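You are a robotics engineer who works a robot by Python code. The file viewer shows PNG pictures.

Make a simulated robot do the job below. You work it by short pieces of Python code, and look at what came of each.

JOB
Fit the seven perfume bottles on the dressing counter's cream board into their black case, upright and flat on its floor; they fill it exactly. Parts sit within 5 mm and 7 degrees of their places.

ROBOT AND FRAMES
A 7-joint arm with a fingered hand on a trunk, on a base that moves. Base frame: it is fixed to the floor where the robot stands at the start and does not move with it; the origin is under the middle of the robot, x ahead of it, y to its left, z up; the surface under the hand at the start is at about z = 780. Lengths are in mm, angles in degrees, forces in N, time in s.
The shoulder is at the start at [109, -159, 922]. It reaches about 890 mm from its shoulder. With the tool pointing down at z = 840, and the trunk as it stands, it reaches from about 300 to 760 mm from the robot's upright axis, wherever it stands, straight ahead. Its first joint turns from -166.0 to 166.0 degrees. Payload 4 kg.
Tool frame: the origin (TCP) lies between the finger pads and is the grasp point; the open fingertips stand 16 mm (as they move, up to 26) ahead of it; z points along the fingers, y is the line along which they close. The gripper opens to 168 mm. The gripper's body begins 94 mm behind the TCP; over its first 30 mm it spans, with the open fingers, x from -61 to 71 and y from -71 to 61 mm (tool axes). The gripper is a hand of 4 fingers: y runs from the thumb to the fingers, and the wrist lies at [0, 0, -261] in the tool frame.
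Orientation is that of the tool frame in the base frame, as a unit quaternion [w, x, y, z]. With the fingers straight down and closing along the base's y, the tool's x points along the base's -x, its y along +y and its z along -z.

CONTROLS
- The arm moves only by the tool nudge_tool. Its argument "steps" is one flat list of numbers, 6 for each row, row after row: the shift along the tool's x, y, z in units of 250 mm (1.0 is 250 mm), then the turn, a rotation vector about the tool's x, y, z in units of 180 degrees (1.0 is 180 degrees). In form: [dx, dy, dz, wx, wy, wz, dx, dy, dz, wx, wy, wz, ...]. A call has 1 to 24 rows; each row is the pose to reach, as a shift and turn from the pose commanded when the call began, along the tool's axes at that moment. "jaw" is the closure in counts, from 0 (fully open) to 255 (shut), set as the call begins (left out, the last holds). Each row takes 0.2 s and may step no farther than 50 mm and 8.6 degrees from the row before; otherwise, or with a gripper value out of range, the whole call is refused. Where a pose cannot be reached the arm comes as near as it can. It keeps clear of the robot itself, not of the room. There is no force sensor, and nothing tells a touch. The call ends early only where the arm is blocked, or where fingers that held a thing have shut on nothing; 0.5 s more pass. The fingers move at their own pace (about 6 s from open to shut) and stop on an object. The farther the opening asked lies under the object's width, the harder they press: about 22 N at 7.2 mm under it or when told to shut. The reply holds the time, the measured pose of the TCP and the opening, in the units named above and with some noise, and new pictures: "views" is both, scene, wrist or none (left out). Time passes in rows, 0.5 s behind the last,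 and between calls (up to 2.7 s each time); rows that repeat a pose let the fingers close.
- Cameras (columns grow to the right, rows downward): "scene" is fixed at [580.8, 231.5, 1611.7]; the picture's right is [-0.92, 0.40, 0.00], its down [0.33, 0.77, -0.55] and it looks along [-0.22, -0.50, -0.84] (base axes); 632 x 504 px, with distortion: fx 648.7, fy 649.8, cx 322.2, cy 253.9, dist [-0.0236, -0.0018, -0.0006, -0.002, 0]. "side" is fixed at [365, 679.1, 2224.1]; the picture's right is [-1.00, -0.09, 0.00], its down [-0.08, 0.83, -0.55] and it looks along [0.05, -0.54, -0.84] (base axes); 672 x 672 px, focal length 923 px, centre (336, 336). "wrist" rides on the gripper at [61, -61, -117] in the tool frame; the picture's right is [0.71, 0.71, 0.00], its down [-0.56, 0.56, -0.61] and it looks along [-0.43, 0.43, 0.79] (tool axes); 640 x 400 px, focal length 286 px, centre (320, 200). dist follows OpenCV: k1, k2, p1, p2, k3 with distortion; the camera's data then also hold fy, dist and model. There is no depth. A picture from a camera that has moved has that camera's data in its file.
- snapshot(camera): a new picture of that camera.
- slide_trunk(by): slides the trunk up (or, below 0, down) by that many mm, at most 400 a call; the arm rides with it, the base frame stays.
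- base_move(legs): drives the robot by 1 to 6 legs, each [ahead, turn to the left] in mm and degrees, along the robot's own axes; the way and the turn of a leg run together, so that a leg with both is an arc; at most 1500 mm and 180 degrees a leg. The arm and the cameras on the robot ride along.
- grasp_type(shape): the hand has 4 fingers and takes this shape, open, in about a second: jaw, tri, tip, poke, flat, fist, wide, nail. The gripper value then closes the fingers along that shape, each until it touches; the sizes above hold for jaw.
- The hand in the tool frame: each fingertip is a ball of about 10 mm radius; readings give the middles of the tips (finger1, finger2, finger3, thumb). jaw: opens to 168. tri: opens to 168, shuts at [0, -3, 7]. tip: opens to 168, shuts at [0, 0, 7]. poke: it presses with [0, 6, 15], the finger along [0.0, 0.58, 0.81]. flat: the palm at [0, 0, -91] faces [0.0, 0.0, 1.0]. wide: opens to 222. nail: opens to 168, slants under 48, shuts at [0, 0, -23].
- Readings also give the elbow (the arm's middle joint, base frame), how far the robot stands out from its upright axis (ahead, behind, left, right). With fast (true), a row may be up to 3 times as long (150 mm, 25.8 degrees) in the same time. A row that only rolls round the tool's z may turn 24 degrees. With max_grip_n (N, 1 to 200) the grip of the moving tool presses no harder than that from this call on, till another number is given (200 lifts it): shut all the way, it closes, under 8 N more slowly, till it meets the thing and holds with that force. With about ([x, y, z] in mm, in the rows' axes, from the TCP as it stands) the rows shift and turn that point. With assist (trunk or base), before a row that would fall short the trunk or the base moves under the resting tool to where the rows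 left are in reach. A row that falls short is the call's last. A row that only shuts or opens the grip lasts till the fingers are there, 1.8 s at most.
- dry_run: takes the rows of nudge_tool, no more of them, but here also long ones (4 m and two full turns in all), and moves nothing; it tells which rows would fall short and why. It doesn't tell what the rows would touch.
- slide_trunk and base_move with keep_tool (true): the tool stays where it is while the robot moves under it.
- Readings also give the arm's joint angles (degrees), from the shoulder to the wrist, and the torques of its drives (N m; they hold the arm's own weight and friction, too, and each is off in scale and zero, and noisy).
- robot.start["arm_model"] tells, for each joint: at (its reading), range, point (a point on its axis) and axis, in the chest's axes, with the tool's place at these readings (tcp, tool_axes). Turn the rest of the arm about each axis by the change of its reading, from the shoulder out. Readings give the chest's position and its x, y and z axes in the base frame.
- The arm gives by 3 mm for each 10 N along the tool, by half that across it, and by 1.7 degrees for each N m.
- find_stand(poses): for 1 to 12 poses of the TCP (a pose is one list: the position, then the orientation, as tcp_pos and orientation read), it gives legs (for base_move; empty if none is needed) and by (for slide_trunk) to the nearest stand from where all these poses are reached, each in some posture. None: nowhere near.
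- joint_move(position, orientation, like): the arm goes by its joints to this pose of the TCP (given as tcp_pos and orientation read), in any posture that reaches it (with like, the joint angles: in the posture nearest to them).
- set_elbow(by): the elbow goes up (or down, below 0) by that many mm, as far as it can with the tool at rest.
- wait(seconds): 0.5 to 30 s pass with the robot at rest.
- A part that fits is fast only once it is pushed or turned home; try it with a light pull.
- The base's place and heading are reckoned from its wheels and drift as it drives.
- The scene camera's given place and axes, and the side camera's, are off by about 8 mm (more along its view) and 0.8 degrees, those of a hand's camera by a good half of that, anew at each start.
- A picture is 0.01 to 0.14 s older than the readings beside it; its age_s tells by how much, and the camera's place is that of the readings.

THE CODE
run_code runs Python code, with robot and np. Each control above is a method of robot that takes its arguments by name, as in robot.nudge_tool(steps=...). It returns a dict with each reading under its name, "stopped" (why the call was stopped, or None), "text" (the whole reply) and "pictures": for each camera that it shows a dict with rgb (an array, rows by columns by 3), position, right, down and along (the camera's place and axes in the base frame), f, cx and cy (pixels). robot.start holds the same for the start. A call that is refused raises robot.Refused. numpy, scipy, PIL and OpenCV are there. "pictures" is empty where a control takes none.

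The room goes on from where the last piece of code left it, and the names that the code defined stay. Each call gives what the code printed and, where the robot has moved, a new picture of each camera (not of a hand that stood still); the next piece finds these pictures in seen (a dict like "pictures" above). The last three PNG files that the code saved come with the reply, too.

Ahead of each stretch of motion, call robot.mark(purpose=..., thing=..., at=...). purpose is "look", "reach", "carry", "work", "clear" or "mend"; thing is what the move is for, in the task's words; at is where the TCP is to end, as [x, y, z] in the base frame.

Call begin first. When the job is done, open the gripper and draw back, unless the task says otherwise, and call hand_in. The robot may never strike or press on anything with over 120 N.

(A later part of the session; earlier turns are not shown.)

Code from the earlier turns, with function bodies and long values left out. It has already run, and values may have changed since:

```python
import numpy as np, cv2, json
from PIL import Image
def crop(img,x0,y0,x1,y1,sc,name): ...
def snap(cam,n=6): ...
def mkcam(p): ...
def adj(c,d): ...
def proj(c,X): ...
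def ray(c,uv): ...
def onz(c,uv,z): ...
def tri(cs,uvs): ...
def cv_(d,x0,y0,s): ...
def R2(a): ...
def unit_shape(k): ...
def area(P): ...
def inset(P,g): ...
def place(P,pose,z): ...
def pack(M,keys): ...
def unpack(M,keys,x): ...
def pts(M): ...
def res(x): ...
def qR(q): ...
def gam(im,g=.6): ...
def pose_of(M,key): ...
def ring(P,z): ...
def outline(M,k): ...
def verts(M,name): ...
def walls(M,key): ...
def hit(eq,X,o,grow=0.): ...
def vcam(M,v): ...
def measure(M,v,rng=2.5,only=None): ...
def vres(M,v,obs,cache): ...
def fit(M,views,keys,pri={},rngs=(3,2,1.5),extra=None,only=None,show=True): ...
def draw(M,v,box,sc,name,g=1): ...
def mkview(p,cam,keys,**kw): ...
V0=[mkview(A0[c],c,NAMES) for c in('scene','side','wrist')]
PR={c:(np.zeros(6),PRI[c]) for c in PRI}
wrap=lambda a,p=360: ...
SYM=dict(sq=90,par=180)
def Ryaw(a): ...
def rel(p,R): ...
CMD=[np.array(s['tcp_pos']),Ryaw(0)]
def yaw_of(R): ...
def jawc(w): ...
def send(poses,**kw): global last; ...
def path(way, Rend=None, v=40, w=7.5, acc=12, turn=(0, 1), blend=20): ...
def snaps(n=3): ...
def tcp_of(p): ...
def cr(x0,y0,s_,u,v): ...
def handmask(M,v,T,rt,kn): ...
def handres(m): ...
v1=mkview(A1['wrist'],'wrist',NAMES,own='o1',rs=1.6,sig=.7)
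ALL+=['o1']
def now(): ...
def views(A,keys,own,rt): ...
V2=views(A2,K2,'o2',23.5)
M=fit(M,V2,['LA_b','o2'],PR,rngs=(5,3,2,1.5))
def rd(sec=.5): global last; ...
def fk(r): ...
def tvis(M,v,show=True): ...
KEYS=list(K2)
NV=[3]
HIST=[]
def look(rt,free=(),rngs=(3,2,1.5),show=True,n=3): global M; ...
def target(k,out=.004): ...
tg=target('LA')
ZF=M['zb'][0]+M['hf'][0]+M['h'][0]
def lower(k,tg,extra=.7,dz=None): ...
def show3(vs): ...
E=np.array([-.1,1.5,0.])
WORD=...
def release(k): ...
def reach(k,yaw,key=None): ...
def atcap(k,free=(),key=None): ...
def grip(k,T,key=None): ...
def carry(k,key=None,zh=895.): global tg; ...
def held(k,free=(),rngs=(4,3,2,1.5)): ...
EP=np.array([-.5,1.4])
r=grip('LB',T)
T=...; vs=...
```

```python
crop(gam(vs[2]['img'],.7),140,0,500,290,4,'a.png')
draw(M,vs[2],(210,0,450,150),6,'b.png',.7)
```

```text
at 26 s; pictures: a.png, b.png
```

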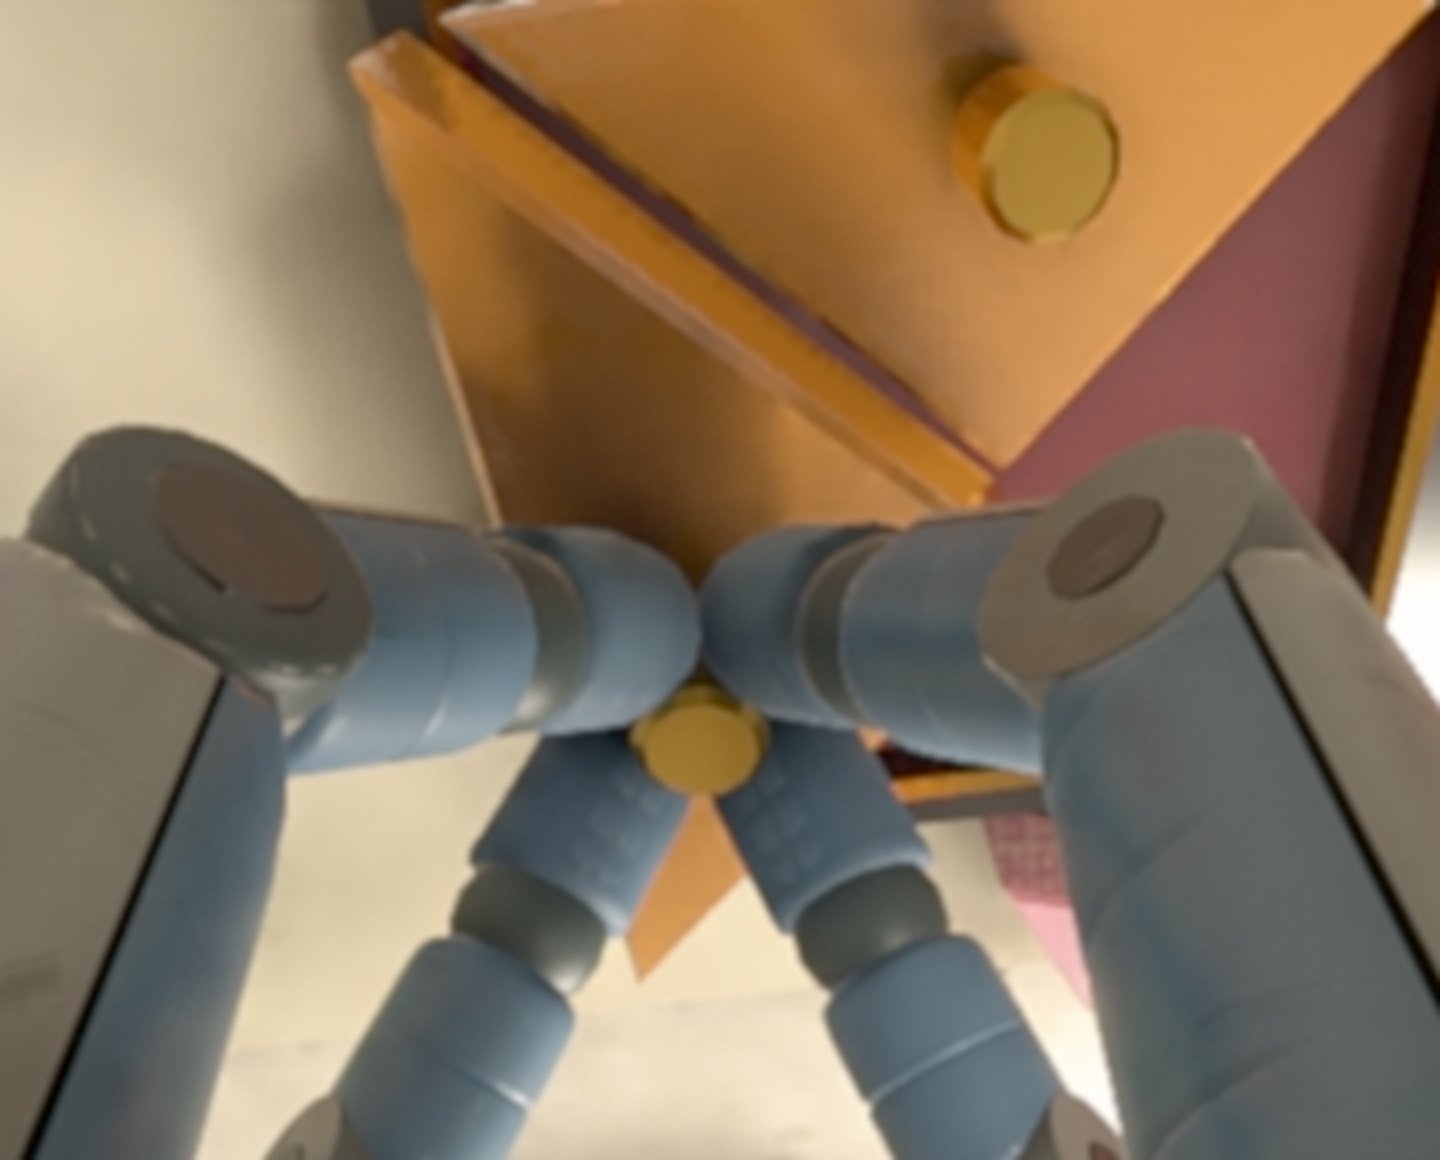

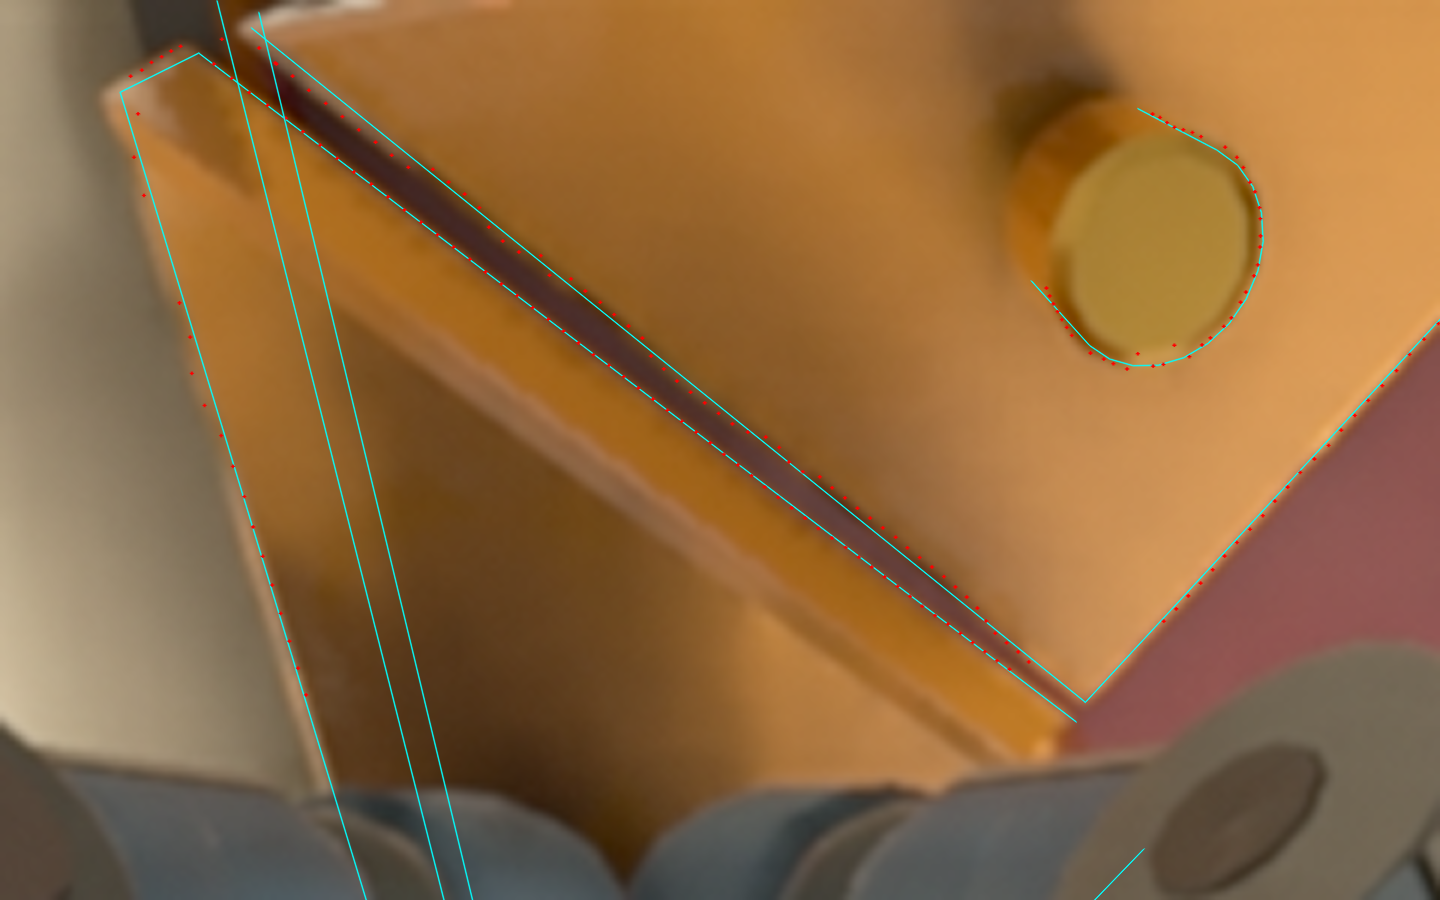

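```python
def polymask(polys,x0,y0,sc,dil=5):
    mk=np.zeros((400,640),np.uint8)
    for P in polys: cv2.fillPoly(mk,[np.round(np.array(P)/sc+[x0,y0]).astype(np.int32)],1)
    mk[325:]=1; return cv2.dilate(mk,np.ones((dil,dil),np.uint8))
WM=polymask([[(-560,1250),(0,535),(25,510),(60,450),(130,420),(220,435),(300,495),(480,520),(590,520),(680,560),(705,620),(720,560),(790,520),(890,520),(1040,500),(1130,440),(1230,422),(1300,490),(1440,690),(1850,1300),(1850,1600),(1150,1600),(1045,770),(860,725),(890,790),(935,860),(985,950),(1045,1090),(1130,1200),(1150,1600),(950,1600),(820,1010),(775,920),(712,795),(692,795),(625,930),(575,1020),(430,1350),(150,1350),(335,1090),(470,855),(540,735),(285,775),(150,1350),(-560,1600)]],140,0,4,7)
cv2.ellipse(WM,(315,186),(20,17),0,0,180,0,-1); WM=WM>0
_views=views
def views(A,keys,own,rt):
    vs=_views(A,keys,own,rt)
    if rt<18: vs[2]['mask']=WM
    return vs
def inhand(m,v,key):
    t,R=tvis(m,v,False); p,Q=pose_of(m,key); c=R.T@(p+Q[:,2]*17.5-t)
    return np.r_[c[:2]/.4,(R.T@Q[:,2])[:2]*57.3/.5]
# separate the two held poses of the first bottle
for v in HIST[1]['vs']: v['keys']=[k if k!='LA_h' else 'LA_h0' for k in v['keys']]
for i in(1,2,4): HIST[i]['vs'][2]['mask']=WM
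for k in('LA_h','LB_h'): PR.pop(k,None)
for o in('o0','o1','o2'): PR[o]=(np.zeros(6),np.array([1.,1,1,.12,.12,.12]))
GV=V0+[v1,V2[2],HIST[0]['vs'][2]]+HIST[1]['vs']+[HIST[2]['vs'][2]]+HIST[3]['vs']+HIST[4]['vs']
def ex(m): return np.r_[handres(m)*.6,inhand(m,HIST[1]['vs'][2],'LA_h0'),inhand(m,HIST[2]['vs'][2],'LA_h'),inhand(m,HIST[4]['vs'][2],'LB_h')]
M['LB_h'][3]+=1.5
import time; t_=time.time()
M2=fit(M,GV,ALL+['o%d'%i for i in range(2,8)]+['LA_b','LA_h0','LA_h','LA_in','LB_h'],PR,rngs=(2,1.3),extra=ex); print(time.time()-t_)
for H in HIST: t,R=tvis(M2,H['vs'][2],False); print(t-H['cmd'][0],np.array(H['r']['tcp_pos'])-H['cmd'][0])
draw(M2,vs[2],(210,0,450,250),5,'b.png',.7)
```

```text
sq [ 631.8  -335.85 -171.3 ] [0.44 0.51 0.21]
LA [ 553.06 -268.46 -100.84] [0.33 0.43 0.14]
M [ 668.86 -242.79   46.19] [0.46 0.53 0.13]
par [ 706.88 -131.02 -120.91] [0.56 0.63 0.15]
LB [ 628.8  -120.62   63.27] [0.47 0.55 0.11]
SA [ 437.13 -271.43  141.26] [0.31 0.4  0.23]
SB [479.1  -23.02 -39.17] [0.54 0.56 0.16]
case [ 468.7  -148.05  -18.7 ] [0.37 0.42 0.1 ]
q [35.42] [0.1]
g [0.67] [0.05]
h [29.96] [0.42]
hk [26.13] [0.43]
rk [7.72] [0.05]
bev [1.51] [0.42]
zb [794.94] [0.98]
hc [26.47] [0.12]
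co [81.] [0.15]
ci [70.95] [0.13]
cm [73.8] [0.14]
hm [2.87] [0.1]
hf [11.63] [0.12]
scene [-3.07  4.93 -5.93  0.27 -0.28  0.16] [1.21 0.9  1.52 0.05 0.07 0.08]
side [-1.86 -1.51 -6.82 -0.11  0.07 -0.18] [2.25 1.53 2.79 0.05 0.08 0.09]
wrist [ 2.91  3.83 11.04 -0.31 -0.2   0.33] [0.23 0.56 0.68 0.05 0.07 0.09]
kn0 [ 76.36 -51.28] [0.4  1.16]
kn1 [ 60.79 -44.19] [0.35 1.33]
kw [10.95 11.46] [0.69 0.85]
o0 [-0.24 -0.25 -0.29 -0.08  0.    0.01] [0.59 0.59 0.6  0.07 0.06 0.05]
o1 [-0.25 -0.41  0.32  0.08  0.08  0.05] [0.45 0.42 0.44 0.08 0.07 0.06]
o2 [ 0.48  1.57  0.18 -0.06 -0.1  -0.06] [0.44 0.42 0.47 0.09 0.07 0.05]
o3 [-0.53 -0.38  0.09 -0.05 -0.12  0.  ] [0.52 0.48 0.51 0.1  0.08 0.06]
o4 [ 0.53  0.2   0.14  0.04 -0.02  0.01] [0.39 0.52 0.4  0.07 0.06 0.05]
o5 [ 0.66 -0.3  -0.19  0.08  0.06 -0.05] [0.4  0.52 0.41 0.07 0.06 0.05]
o6 [-0.19  1.12 -0.54  0.01 -0.12  0.12] [0.53 0.52 0.51 0.09 0.06 0.05]
o7 [-1.23 -0.53 -1.17 -0.09  0.15 -0.05] [0.43 0.51 0.41 0.08 0.06 0.05]
LA_b [ 581.8  -276.96 -101.61] [0.38 0.47 0.21]
LA_h0 [ 453.27 -193.11  -18.09  859.87   -0.2     0.13] [0.34 0.41 0.14 1.03 0.28 0.22]
LA_h [ 453.28 -192.96  -18.94  837.49    0.09   -0.02] [0.39 0.56 0.4  1.12 0.46 0.35]
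LA_in [ 453.07 -192.81  -18.67] [0.34 0.4  0.12]
LB_h [ 513.41 -164.42   72.28  870.75    0.1    -0.45] [0.37 0.45 0.14 1.04 0.35 0.25]
mad px [('scene', 1464, 0.12), ('side', 1059, 0.08), ('wrist', 968, 0.18), ('wrist', 489, 0.14), ('wrist', 352, 0.17), ('wrist', 239, 0.11), ('scene', 1065, 0.1), ('side', 759, 0.08), ('wrist', 526, 0.13), ('wrist', 405, 0.13), ('scene', 844, 0.08), ('side', 643, 0.07), ('wrist', 409, 0.11), ('scene', 837, 0.1), ('side', 581, 0.1), ('wrist', 669, 0.16)]
67.6901867389679
[-0.38  1.47 -0.71] [ 0.59  0.45 -1.1 ]
[-0.1   1.37  0.24] [-0.19 -0.26 -0.7 ]
[-0.63  1.48  1.4 ] [-0.73 -1.52  0.38]
[-1.51  3.08  0.08] [-0.8   2.45 -0.8 ]
[-1.55 -0.22  1.38] [-2.37 -0.9   0.2 ]
at 26 s; pictures: b.png
```

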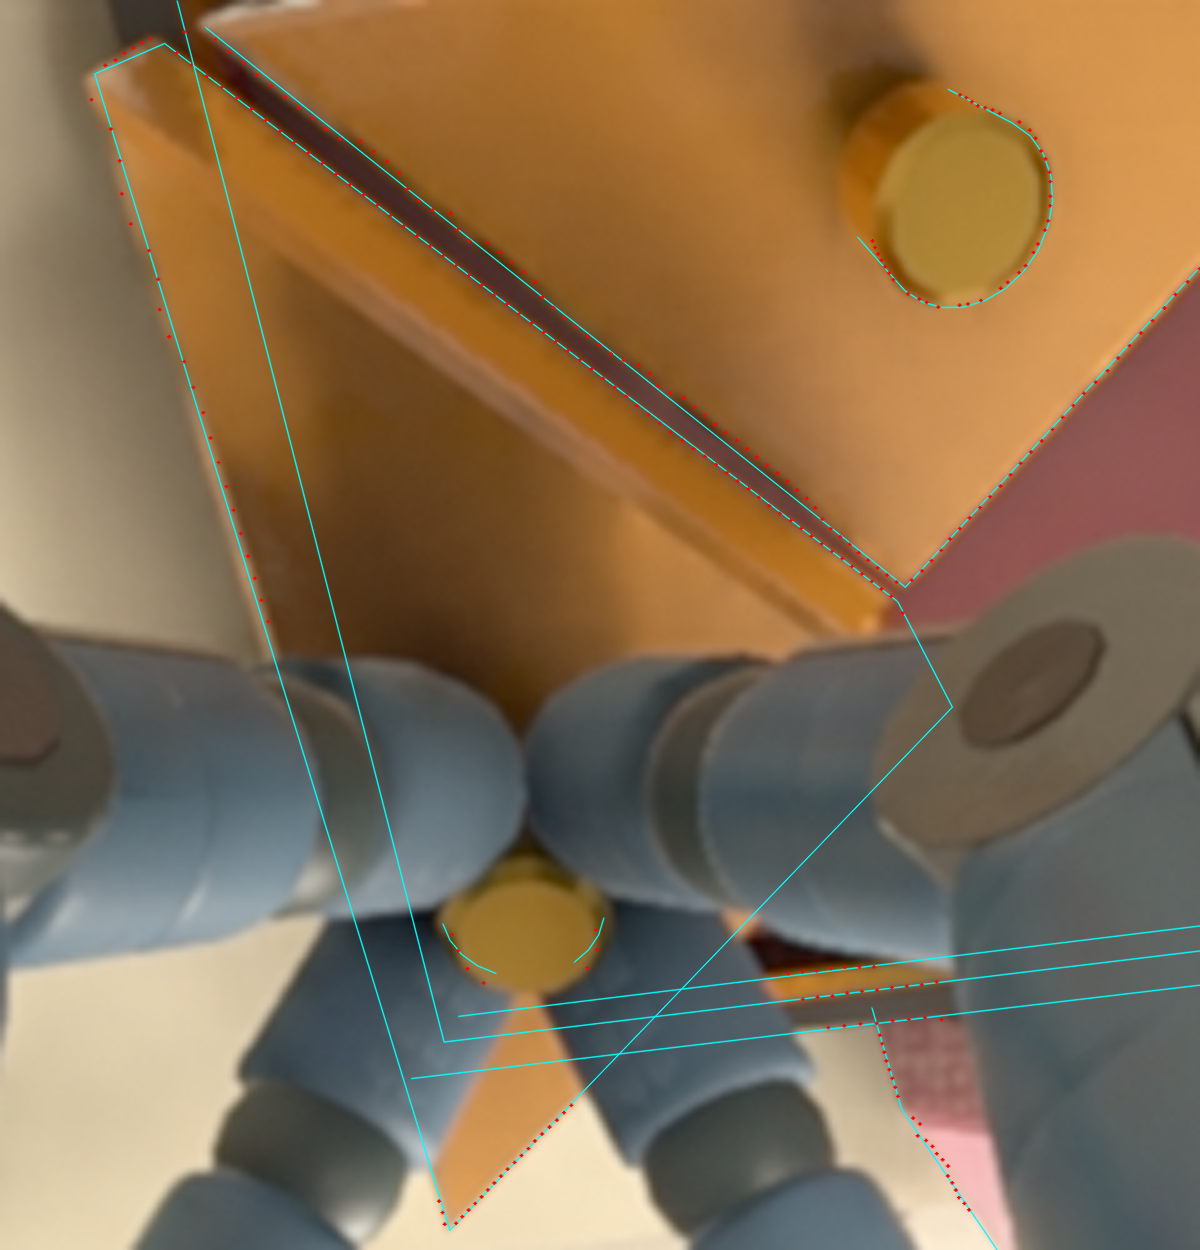

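```python
M=M2; ZF=M['zb'][0]+M['hf'][0]+M['h'][0]
for t0 in(0,-1.5,-3):
    m=dict(M); m['LB_h']=M['LB_h']+[0,-t0*.5,0,.5,t0,0]; PR['LB_h']=(np.r_[M['LB_h'][:4],0,0],np.array([5,5,5,3,3,3.]))
    m=fit(m,vs,['LB_h','o7'],PR,rngs=(2,1.3,.8)); print(np.sum(np.log1p((vres(m,vs[2],vs[2]['obs'],{})/.5)**2)),inhand(m,vs[2],'LB_h')*[.4,.4,.5,.5],m['LB_h'][3]-tvis(m,vs[2])[0][2])
    if t0==-1.5: m15=m; draw(m,vs[2],(210,0,450,250),5,'b.png',.7); draw(m,vs[0],(200,260,320,400),9,'a.png',.7);draw(m,vs[1],(250,310,350,410),10,'c.png',.7)
```

```text
LB_h [ 513.26 -163.46   71.82  871.55   -1.85   -0.45] [0.11 0.15 0.09 0.2  0.34 0.25]
o7 [-1.36 -0.58 -1.25 -0.1   0.17 -0.03] [0.18 0.22 0.09 0.07 0.03 0.02]
mad px [('scene', 826, 0.09), ('side', 572, 0.1), ('wrist', 641, 0.16)]
vis tcp [ 512.97 -164.92  896.43] 18.1 err [-1.5  -0.31  1.43] [0.11 0.32 0.06] | read err [-2.37 -0.9   0.2 ]
135.4498180277151 [-0.81  1.85  0.12  2.1 ] -24.87777713044818
LB_h [ 513.26 -163.46   71.82  871.55   -1.85   -0.45] [0.11 0.15 0.09 0.2  0.34 0.25]
o7 [-1.36 -0.58 -1.25 -0.1   0.17 -0.03] [0.18 0.22 0.09 0.07 0.03 0.02]
mad px [('scene', 826, 0.09), ('side', 572, 0.1), ('wrist', 641, 0.16)]
vis tcp [ 512.97 -164.92  896.43] 18.1 err [-1.5  -0.31  1.43] [0.11 0.32 0.06] | read err [-2.37 -0.9   0.2 ]
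135.4419955557521 [-0.81  1.85  0.12  2.1 ] -24.877362788150776
LB_h [ 513.26 -163.46   71.82  871.55   -1.85   -0.45] [0.11 0.15 0.09 0.2  0.34 0.25]
o7 [-1.36 -0.58 -1.25 -0.1   0.17 -0.03] [0.18 0.22 0.09 0.07 0.03 0.02]
mad px [('scene', 826, 0.09), ('side', 572, 0.1), ('wrist', 641, 0.16)]
vis tcp [ 512.97 -164.92  896.43] 18.1 err [-1.5  -0.31  1.43] [0.11 0.32 0.06] | read err [-2.37 -0.9   0.2 ]
135.4436507182571 [-0.81  1.85  0.12  2.1 ] -24.87818485374862
at 26 s; pictures: b.png, a.png, c.png
```

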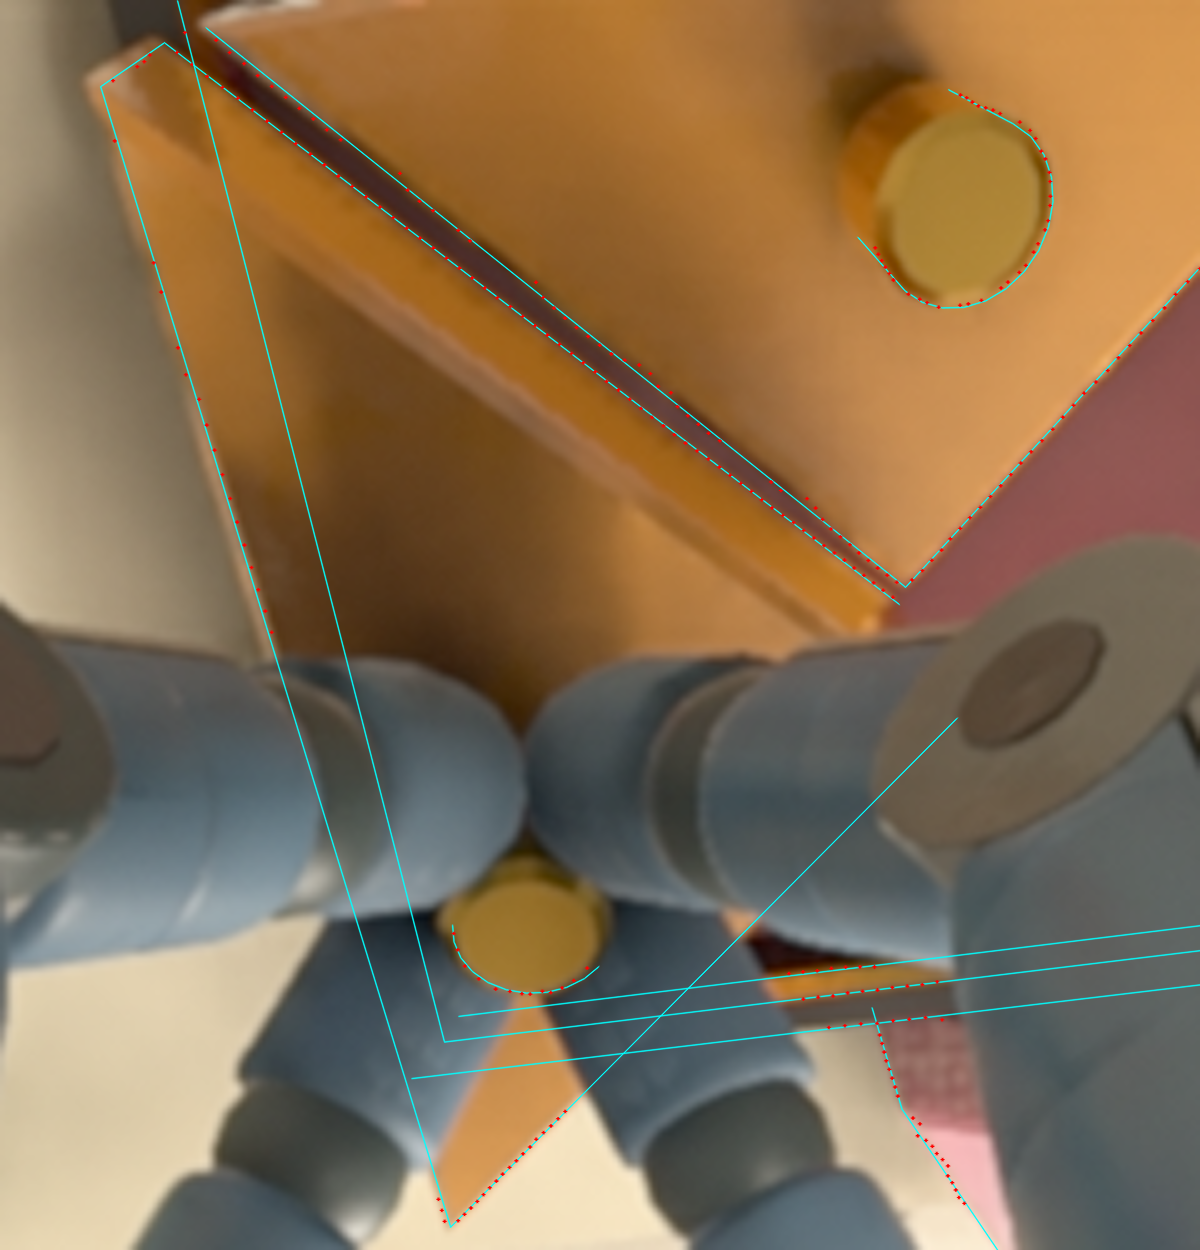

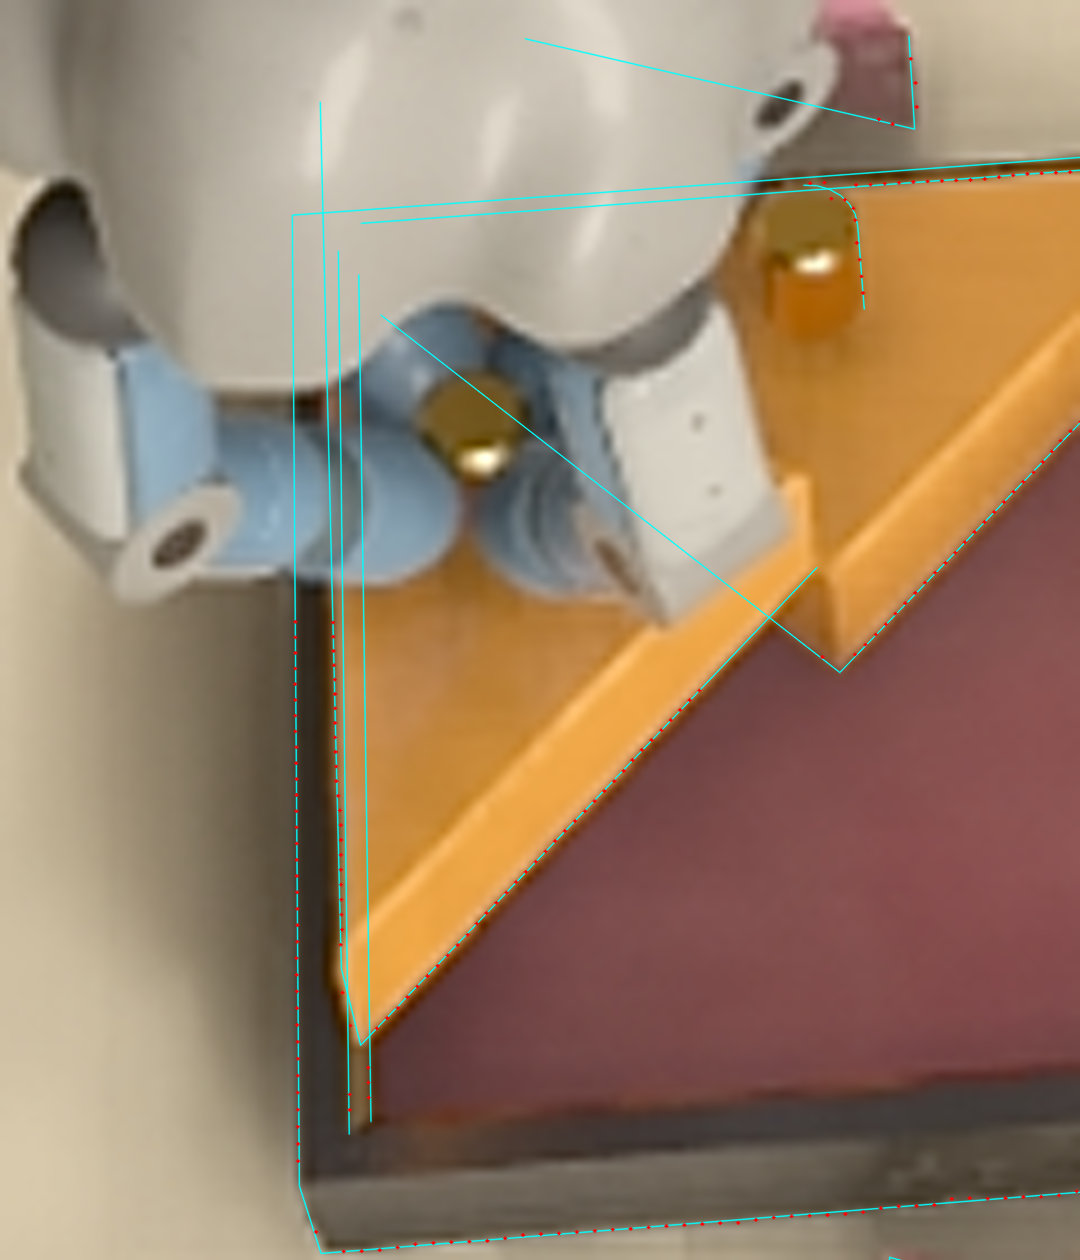

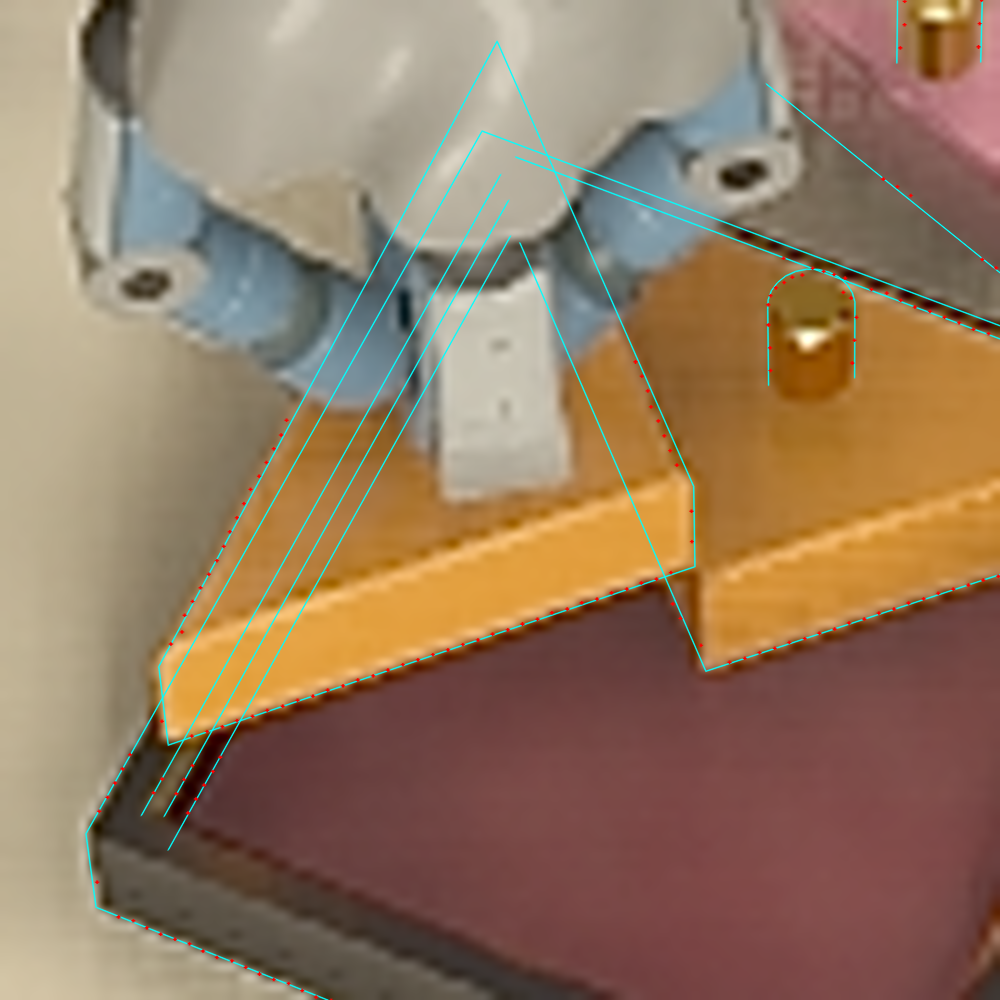

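```python
def tile(v,box,sc,m=None,g=.7):
    x0,y0,x1,y1=box; im=cv2.resize(gam(np.clip(v['img'],0,255),g)[y0:y1,x0:x1],None,fx=sc,fy=sc,interpolation=cv2.INTER_CUBIC)
    if m:
        c=vcam(m,v)
        for k in v['keys']:
            for p in proj(c,verts(m,('body',k))): 
                if abs(p).max()<3000: cv2.circle(im,tuple(np.round(((p-[x0,y0])*sc-.5)*16).astype(int).tolist()),36,(0,255,255),-1,cv2.LINE_AA,4)
    return im
w6=HIST[3]['vs'][2]; w3=HIST[0]['vs'][2]; w4=HIST[1]['vs'][2]
Image.fromarray(np.vstack([np.hstack([tile(w6,(215,0,275,60),8,M),tile(vs[2],(215,0,275,60),8,M),tile(w3,(405,55,465,115),8,M)]),np.hstack([tile(w4,(405,55,465,115),8,M),tile(v1,(385,45,445,105),8,M),tile(v1,(550,55,610,115),8,M)])])).save('a.png')
Image.fromarray(np.hstack([tile(vs[2],(0,20,140,180),6,M),tile(w6,(550,60,640,220),6,M)])).save('b.png')
```

```text
at 26 s; pictures: a.png, b.png
```

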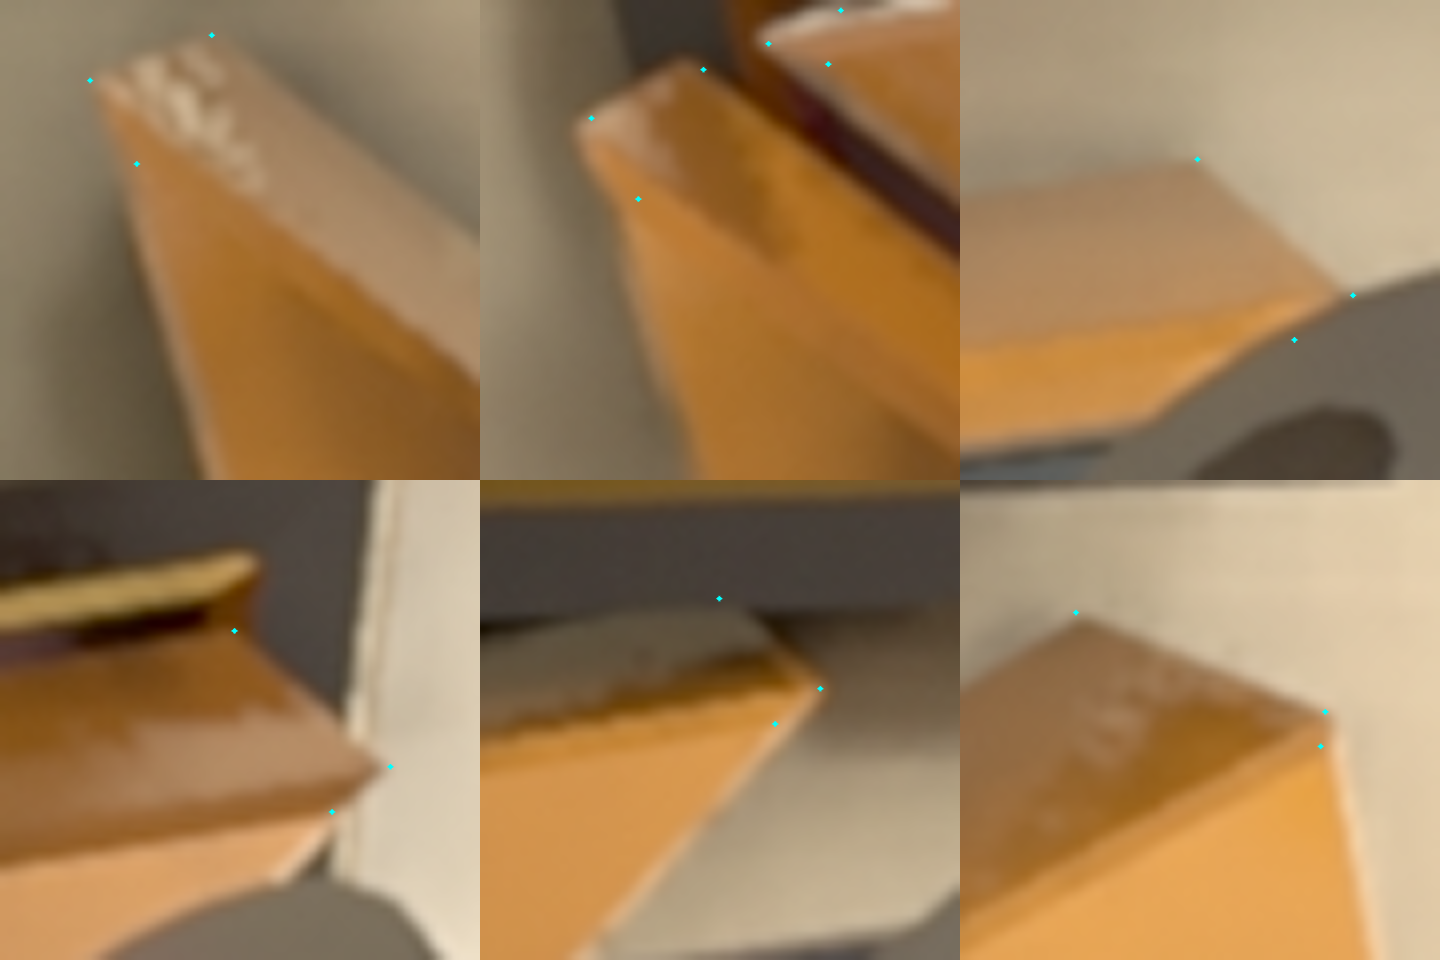

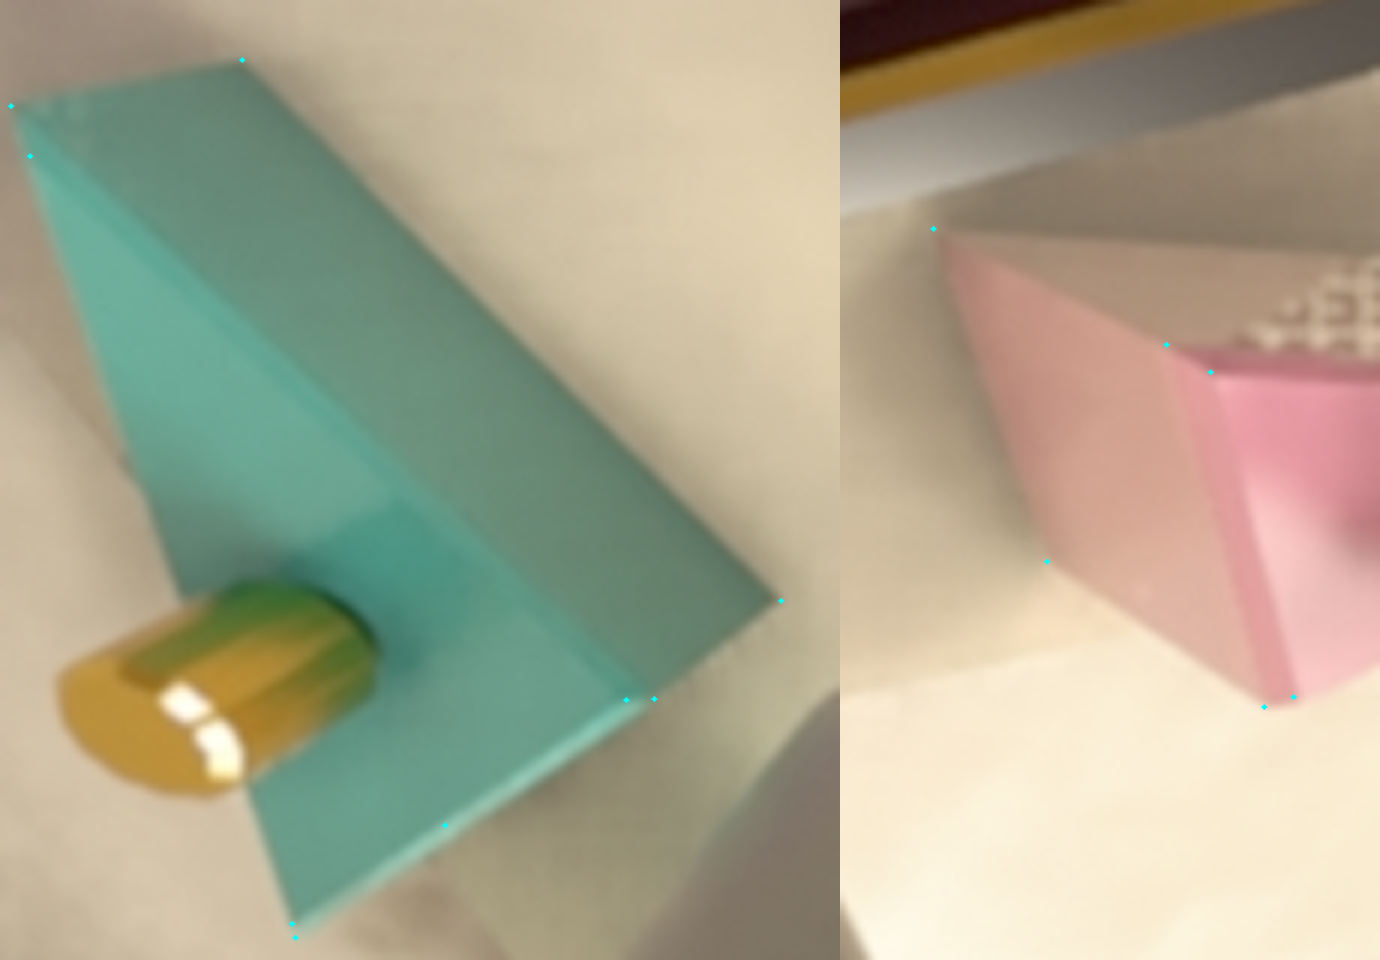

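```python
vw=vs[2]; keep=vw['mask'].copy()
mk=keep.astype(np.uint8); cv2.line(mk,(226,15),(265,135),1,13); cv2.line(mk,(226,15),(238,7),1,7); vw['mask']=mk>0
def manual(m):
    c=vcam(m,vw); V=verts(m,('body','LB_h')); uv=proj(c,V); r=[]
    i=np.argmin(uv[:3,1]); j=np.argmax(uv[:3,1])
    r+=list(uv[i]-[240.6,6.8])+list(uv[3+i]-[226.4,15.3])
    e=uv[3+j]-uv[3+i]; e/=np.linalg.norm(e); n=np.array([e[1],-e[0]])
    for p in(cr(210,0,6,311,790),cr(210,0,6,255,600),cr(210,0,6,226,500)): r.append((p-uv[3+i])@n)
    return np.array(r)/.25
m=dict(M); PR['LB_h']=(np.r_[M['LB_h'][:4],0,0],np.array([5,5,5,3,3,3.]))
m=fit(m,vs,['LB_h','o7'],PR,rngs=(2.5,2,1.3),extra=manual); print(manual(m)*.25,inhand(m,vs[2],'LB_h')*[.4,.4,.5,.5],m['LB_h'][3]-tvis(m,vs[2])[0][2],target('LB'))
draw(m,vs[2],(210,0,450,250),5,'b.png',.7)
```

```text
LB_h [ 513.46 -164.31   72.25  872.34   -1.2     0.47] [0.1  0.11 0.08 0.21 0.21 0.19]
o7 [-0.49 -0.48 -0.9  -0.05  0.02 -0.12] [0.18 0.22 0.09 0.07 0.04 0.02]
mad px [('scene', 836, 0.11), ('side', 581, 0.11), ('wrist', 647, 0.18)]
vis tcp [ 512.6  -164.5   896.16] 18.08 err [-1.87  0.1   1.16] [-0.01  0.2   0.03] | read err [-2.37 -0.9   0.2 ]
[ 0.23  0.55 -0.43  0.33 -1.13 -0.39  0.07] [-1.15  0.22 -0.63  1.05] -23.817427640707706 [ 513.61 -163.26   71.3 ]
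at 26 s; pictures: b.png
```

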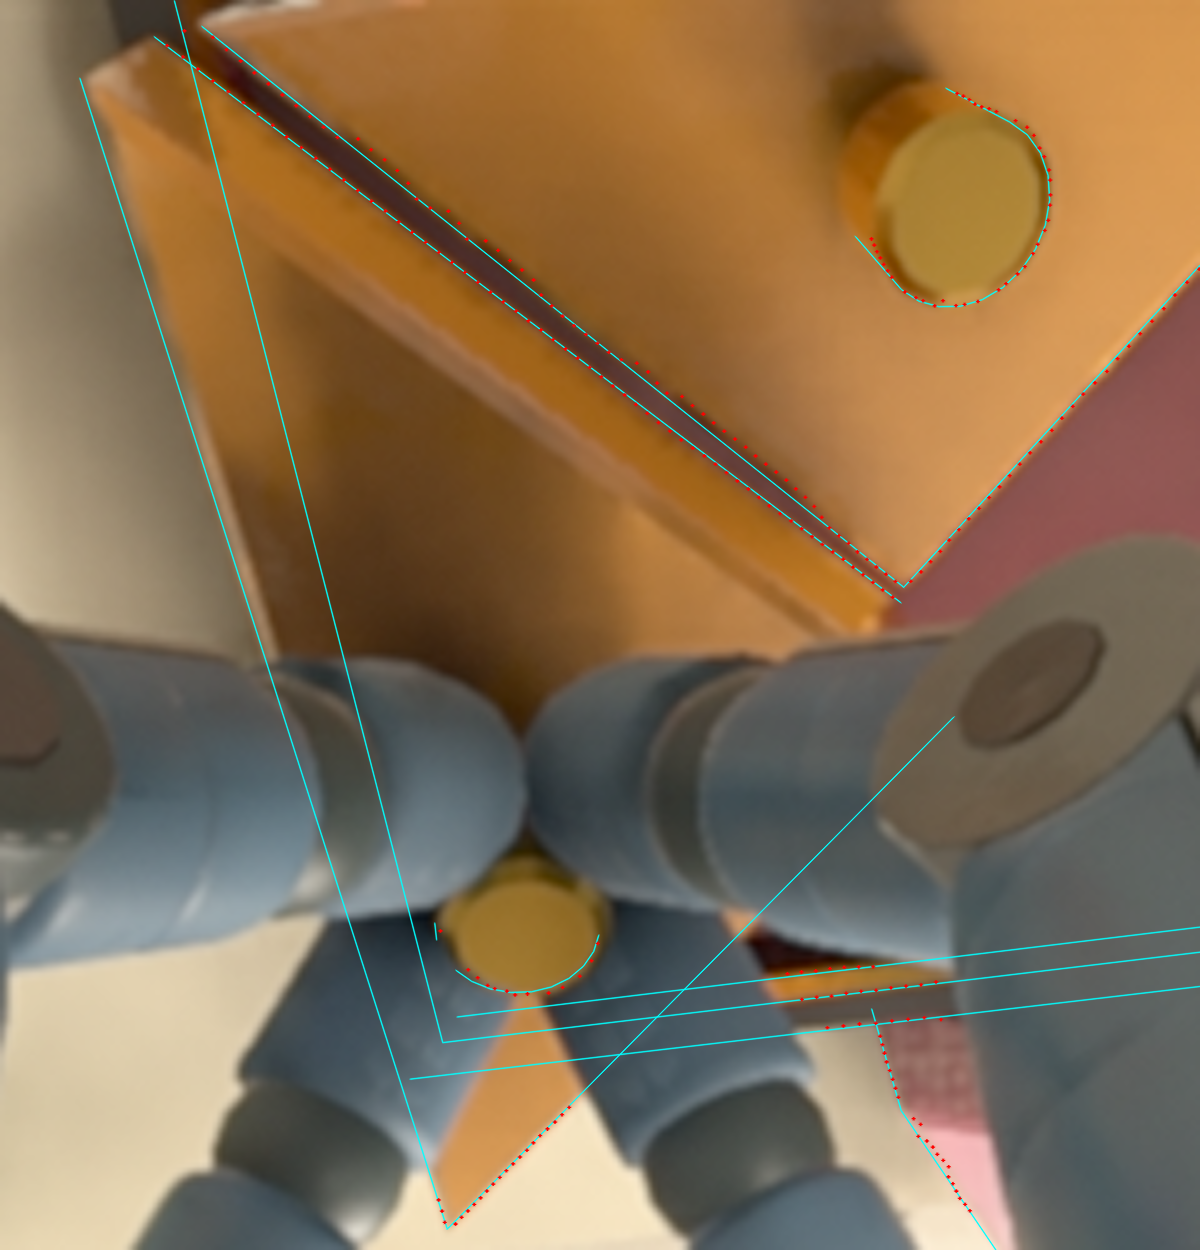

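```python
M['LB_h']=np.array([513.42,-164.0,72.15,871.8,-1.2,0.]); M['o7']=(m['o7']+M['o7'])/2; vw['mask']=keep
def look(rt,free=(),rngs=(3,2,1.5),show=True,n=3):
    global M
    A=snaps(n); o='o%d'%NV[0]; NV[0]+=1; M[o]=np.zeros(6); PR[o]=(np.zeros(6),np.array([1.5,1.5,1.5,.08,.08,.08]))
    vs=views(A,KEYS,o,rt); hk=[k for k in free if k.endswith('_h')]
    ex=(lambda m:inhand(m,vs[2],hk[0])*.5) if hk else None
    M=fit(M,vs,list(free)+[o],PR,rngs=rngs,show=show,extra=ex); T=tvis(M,vs[2]); HIST.append(dict(vs=vs,cmd=(CMD[0].copy(),CMD[1].copy()),r=last,T=T)); return vs,T
def lower(k,tg,over=-.7,v=6):
    h=M[k+'_h'].copy(); t,R=pose_of(M,k+'_h'); b=t-R[:,2]*M['h'][0]*.8
    d=np.r_[tg[:2]-b[:2],0]; dz=ZF+over-h[3]; c0=CMD[0].copy(); da=wrap(tg[2]-h[2],SYM.get(k,360)); print('shift',d,dz,da)
    pp=path([c0+d+[0,0,-2],c0+d+[0,0,dz]],Ryaw(yaw_of(CMD[1])+da),v=v,acc=2.5,turn=(0,min(1,2.5/abs(dz))),blend=1)
    send(pp); M[k+'_h']=np.r_[h[:2]+d[:2],h[2]+da,max(ZF,h[3]+dz),h[4:]]; PR[k+'_h']=(M[k+'_h'].copy(),np.array([3,3,2,1.5,.7,.7]))
tg=target('LB')
lower('LB',tg+[0,.3,0],over=26); vs,T=held('LB',rngs=(2.5,1.5,1.2))
draw(M,vs[2],(210,0,450,250),5,'b.png',.7)
```

```text
shift [0.19 1.55 0.  ] -9.267025046670824 -0.8517729626839525
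rows 4 stopped None | cmd [ 514.66 -163.06  885.73] 17.2 err [-1.86 -0.74 -0.83] [-0.03  0.23 -0.06]
  w 12.7 [[14.7, -0.5, 6.9], [0.4, 14.4, 6.7], [-15.8, -0.5, 5.9], [0.0, -13.9, 5.6]] 
  q [106.8, -100.6, 59.4, 30.0, -59.0, 90.8, -54.4] tau [0.29, -0.3, -19.25, -5.51, -0.05, 0.05, 0.05] t 27.9
LB_h [ 514.51 -160.95   70.85  861.53   -0.94   -0.42] [0.12 0.14 0.1  0.21 0.31 0.3 ]
o8 [-1.54 -1.17 -0.19  0.02  0.18  0.11] [0.18 0.18 0.08 0.06 0.03 0.02]
mad px [('scene', 813, 0.1), ('side', 562, 0.09), ('wrist', 588, 0.19)]
vis tcp [ 514.31 -162.13  886.  ] 17.28 err [-0.35  0.93  0.26] [0.1  0.36 0.09] | read err [-1.86 -0.74 -0.83]
to go [-0.9  -2.31  0.45] over floor 25.0 in hand [  0.2    1.18 -24.46]
at 28 s; pictures: scene, wrist, side, b.png
```

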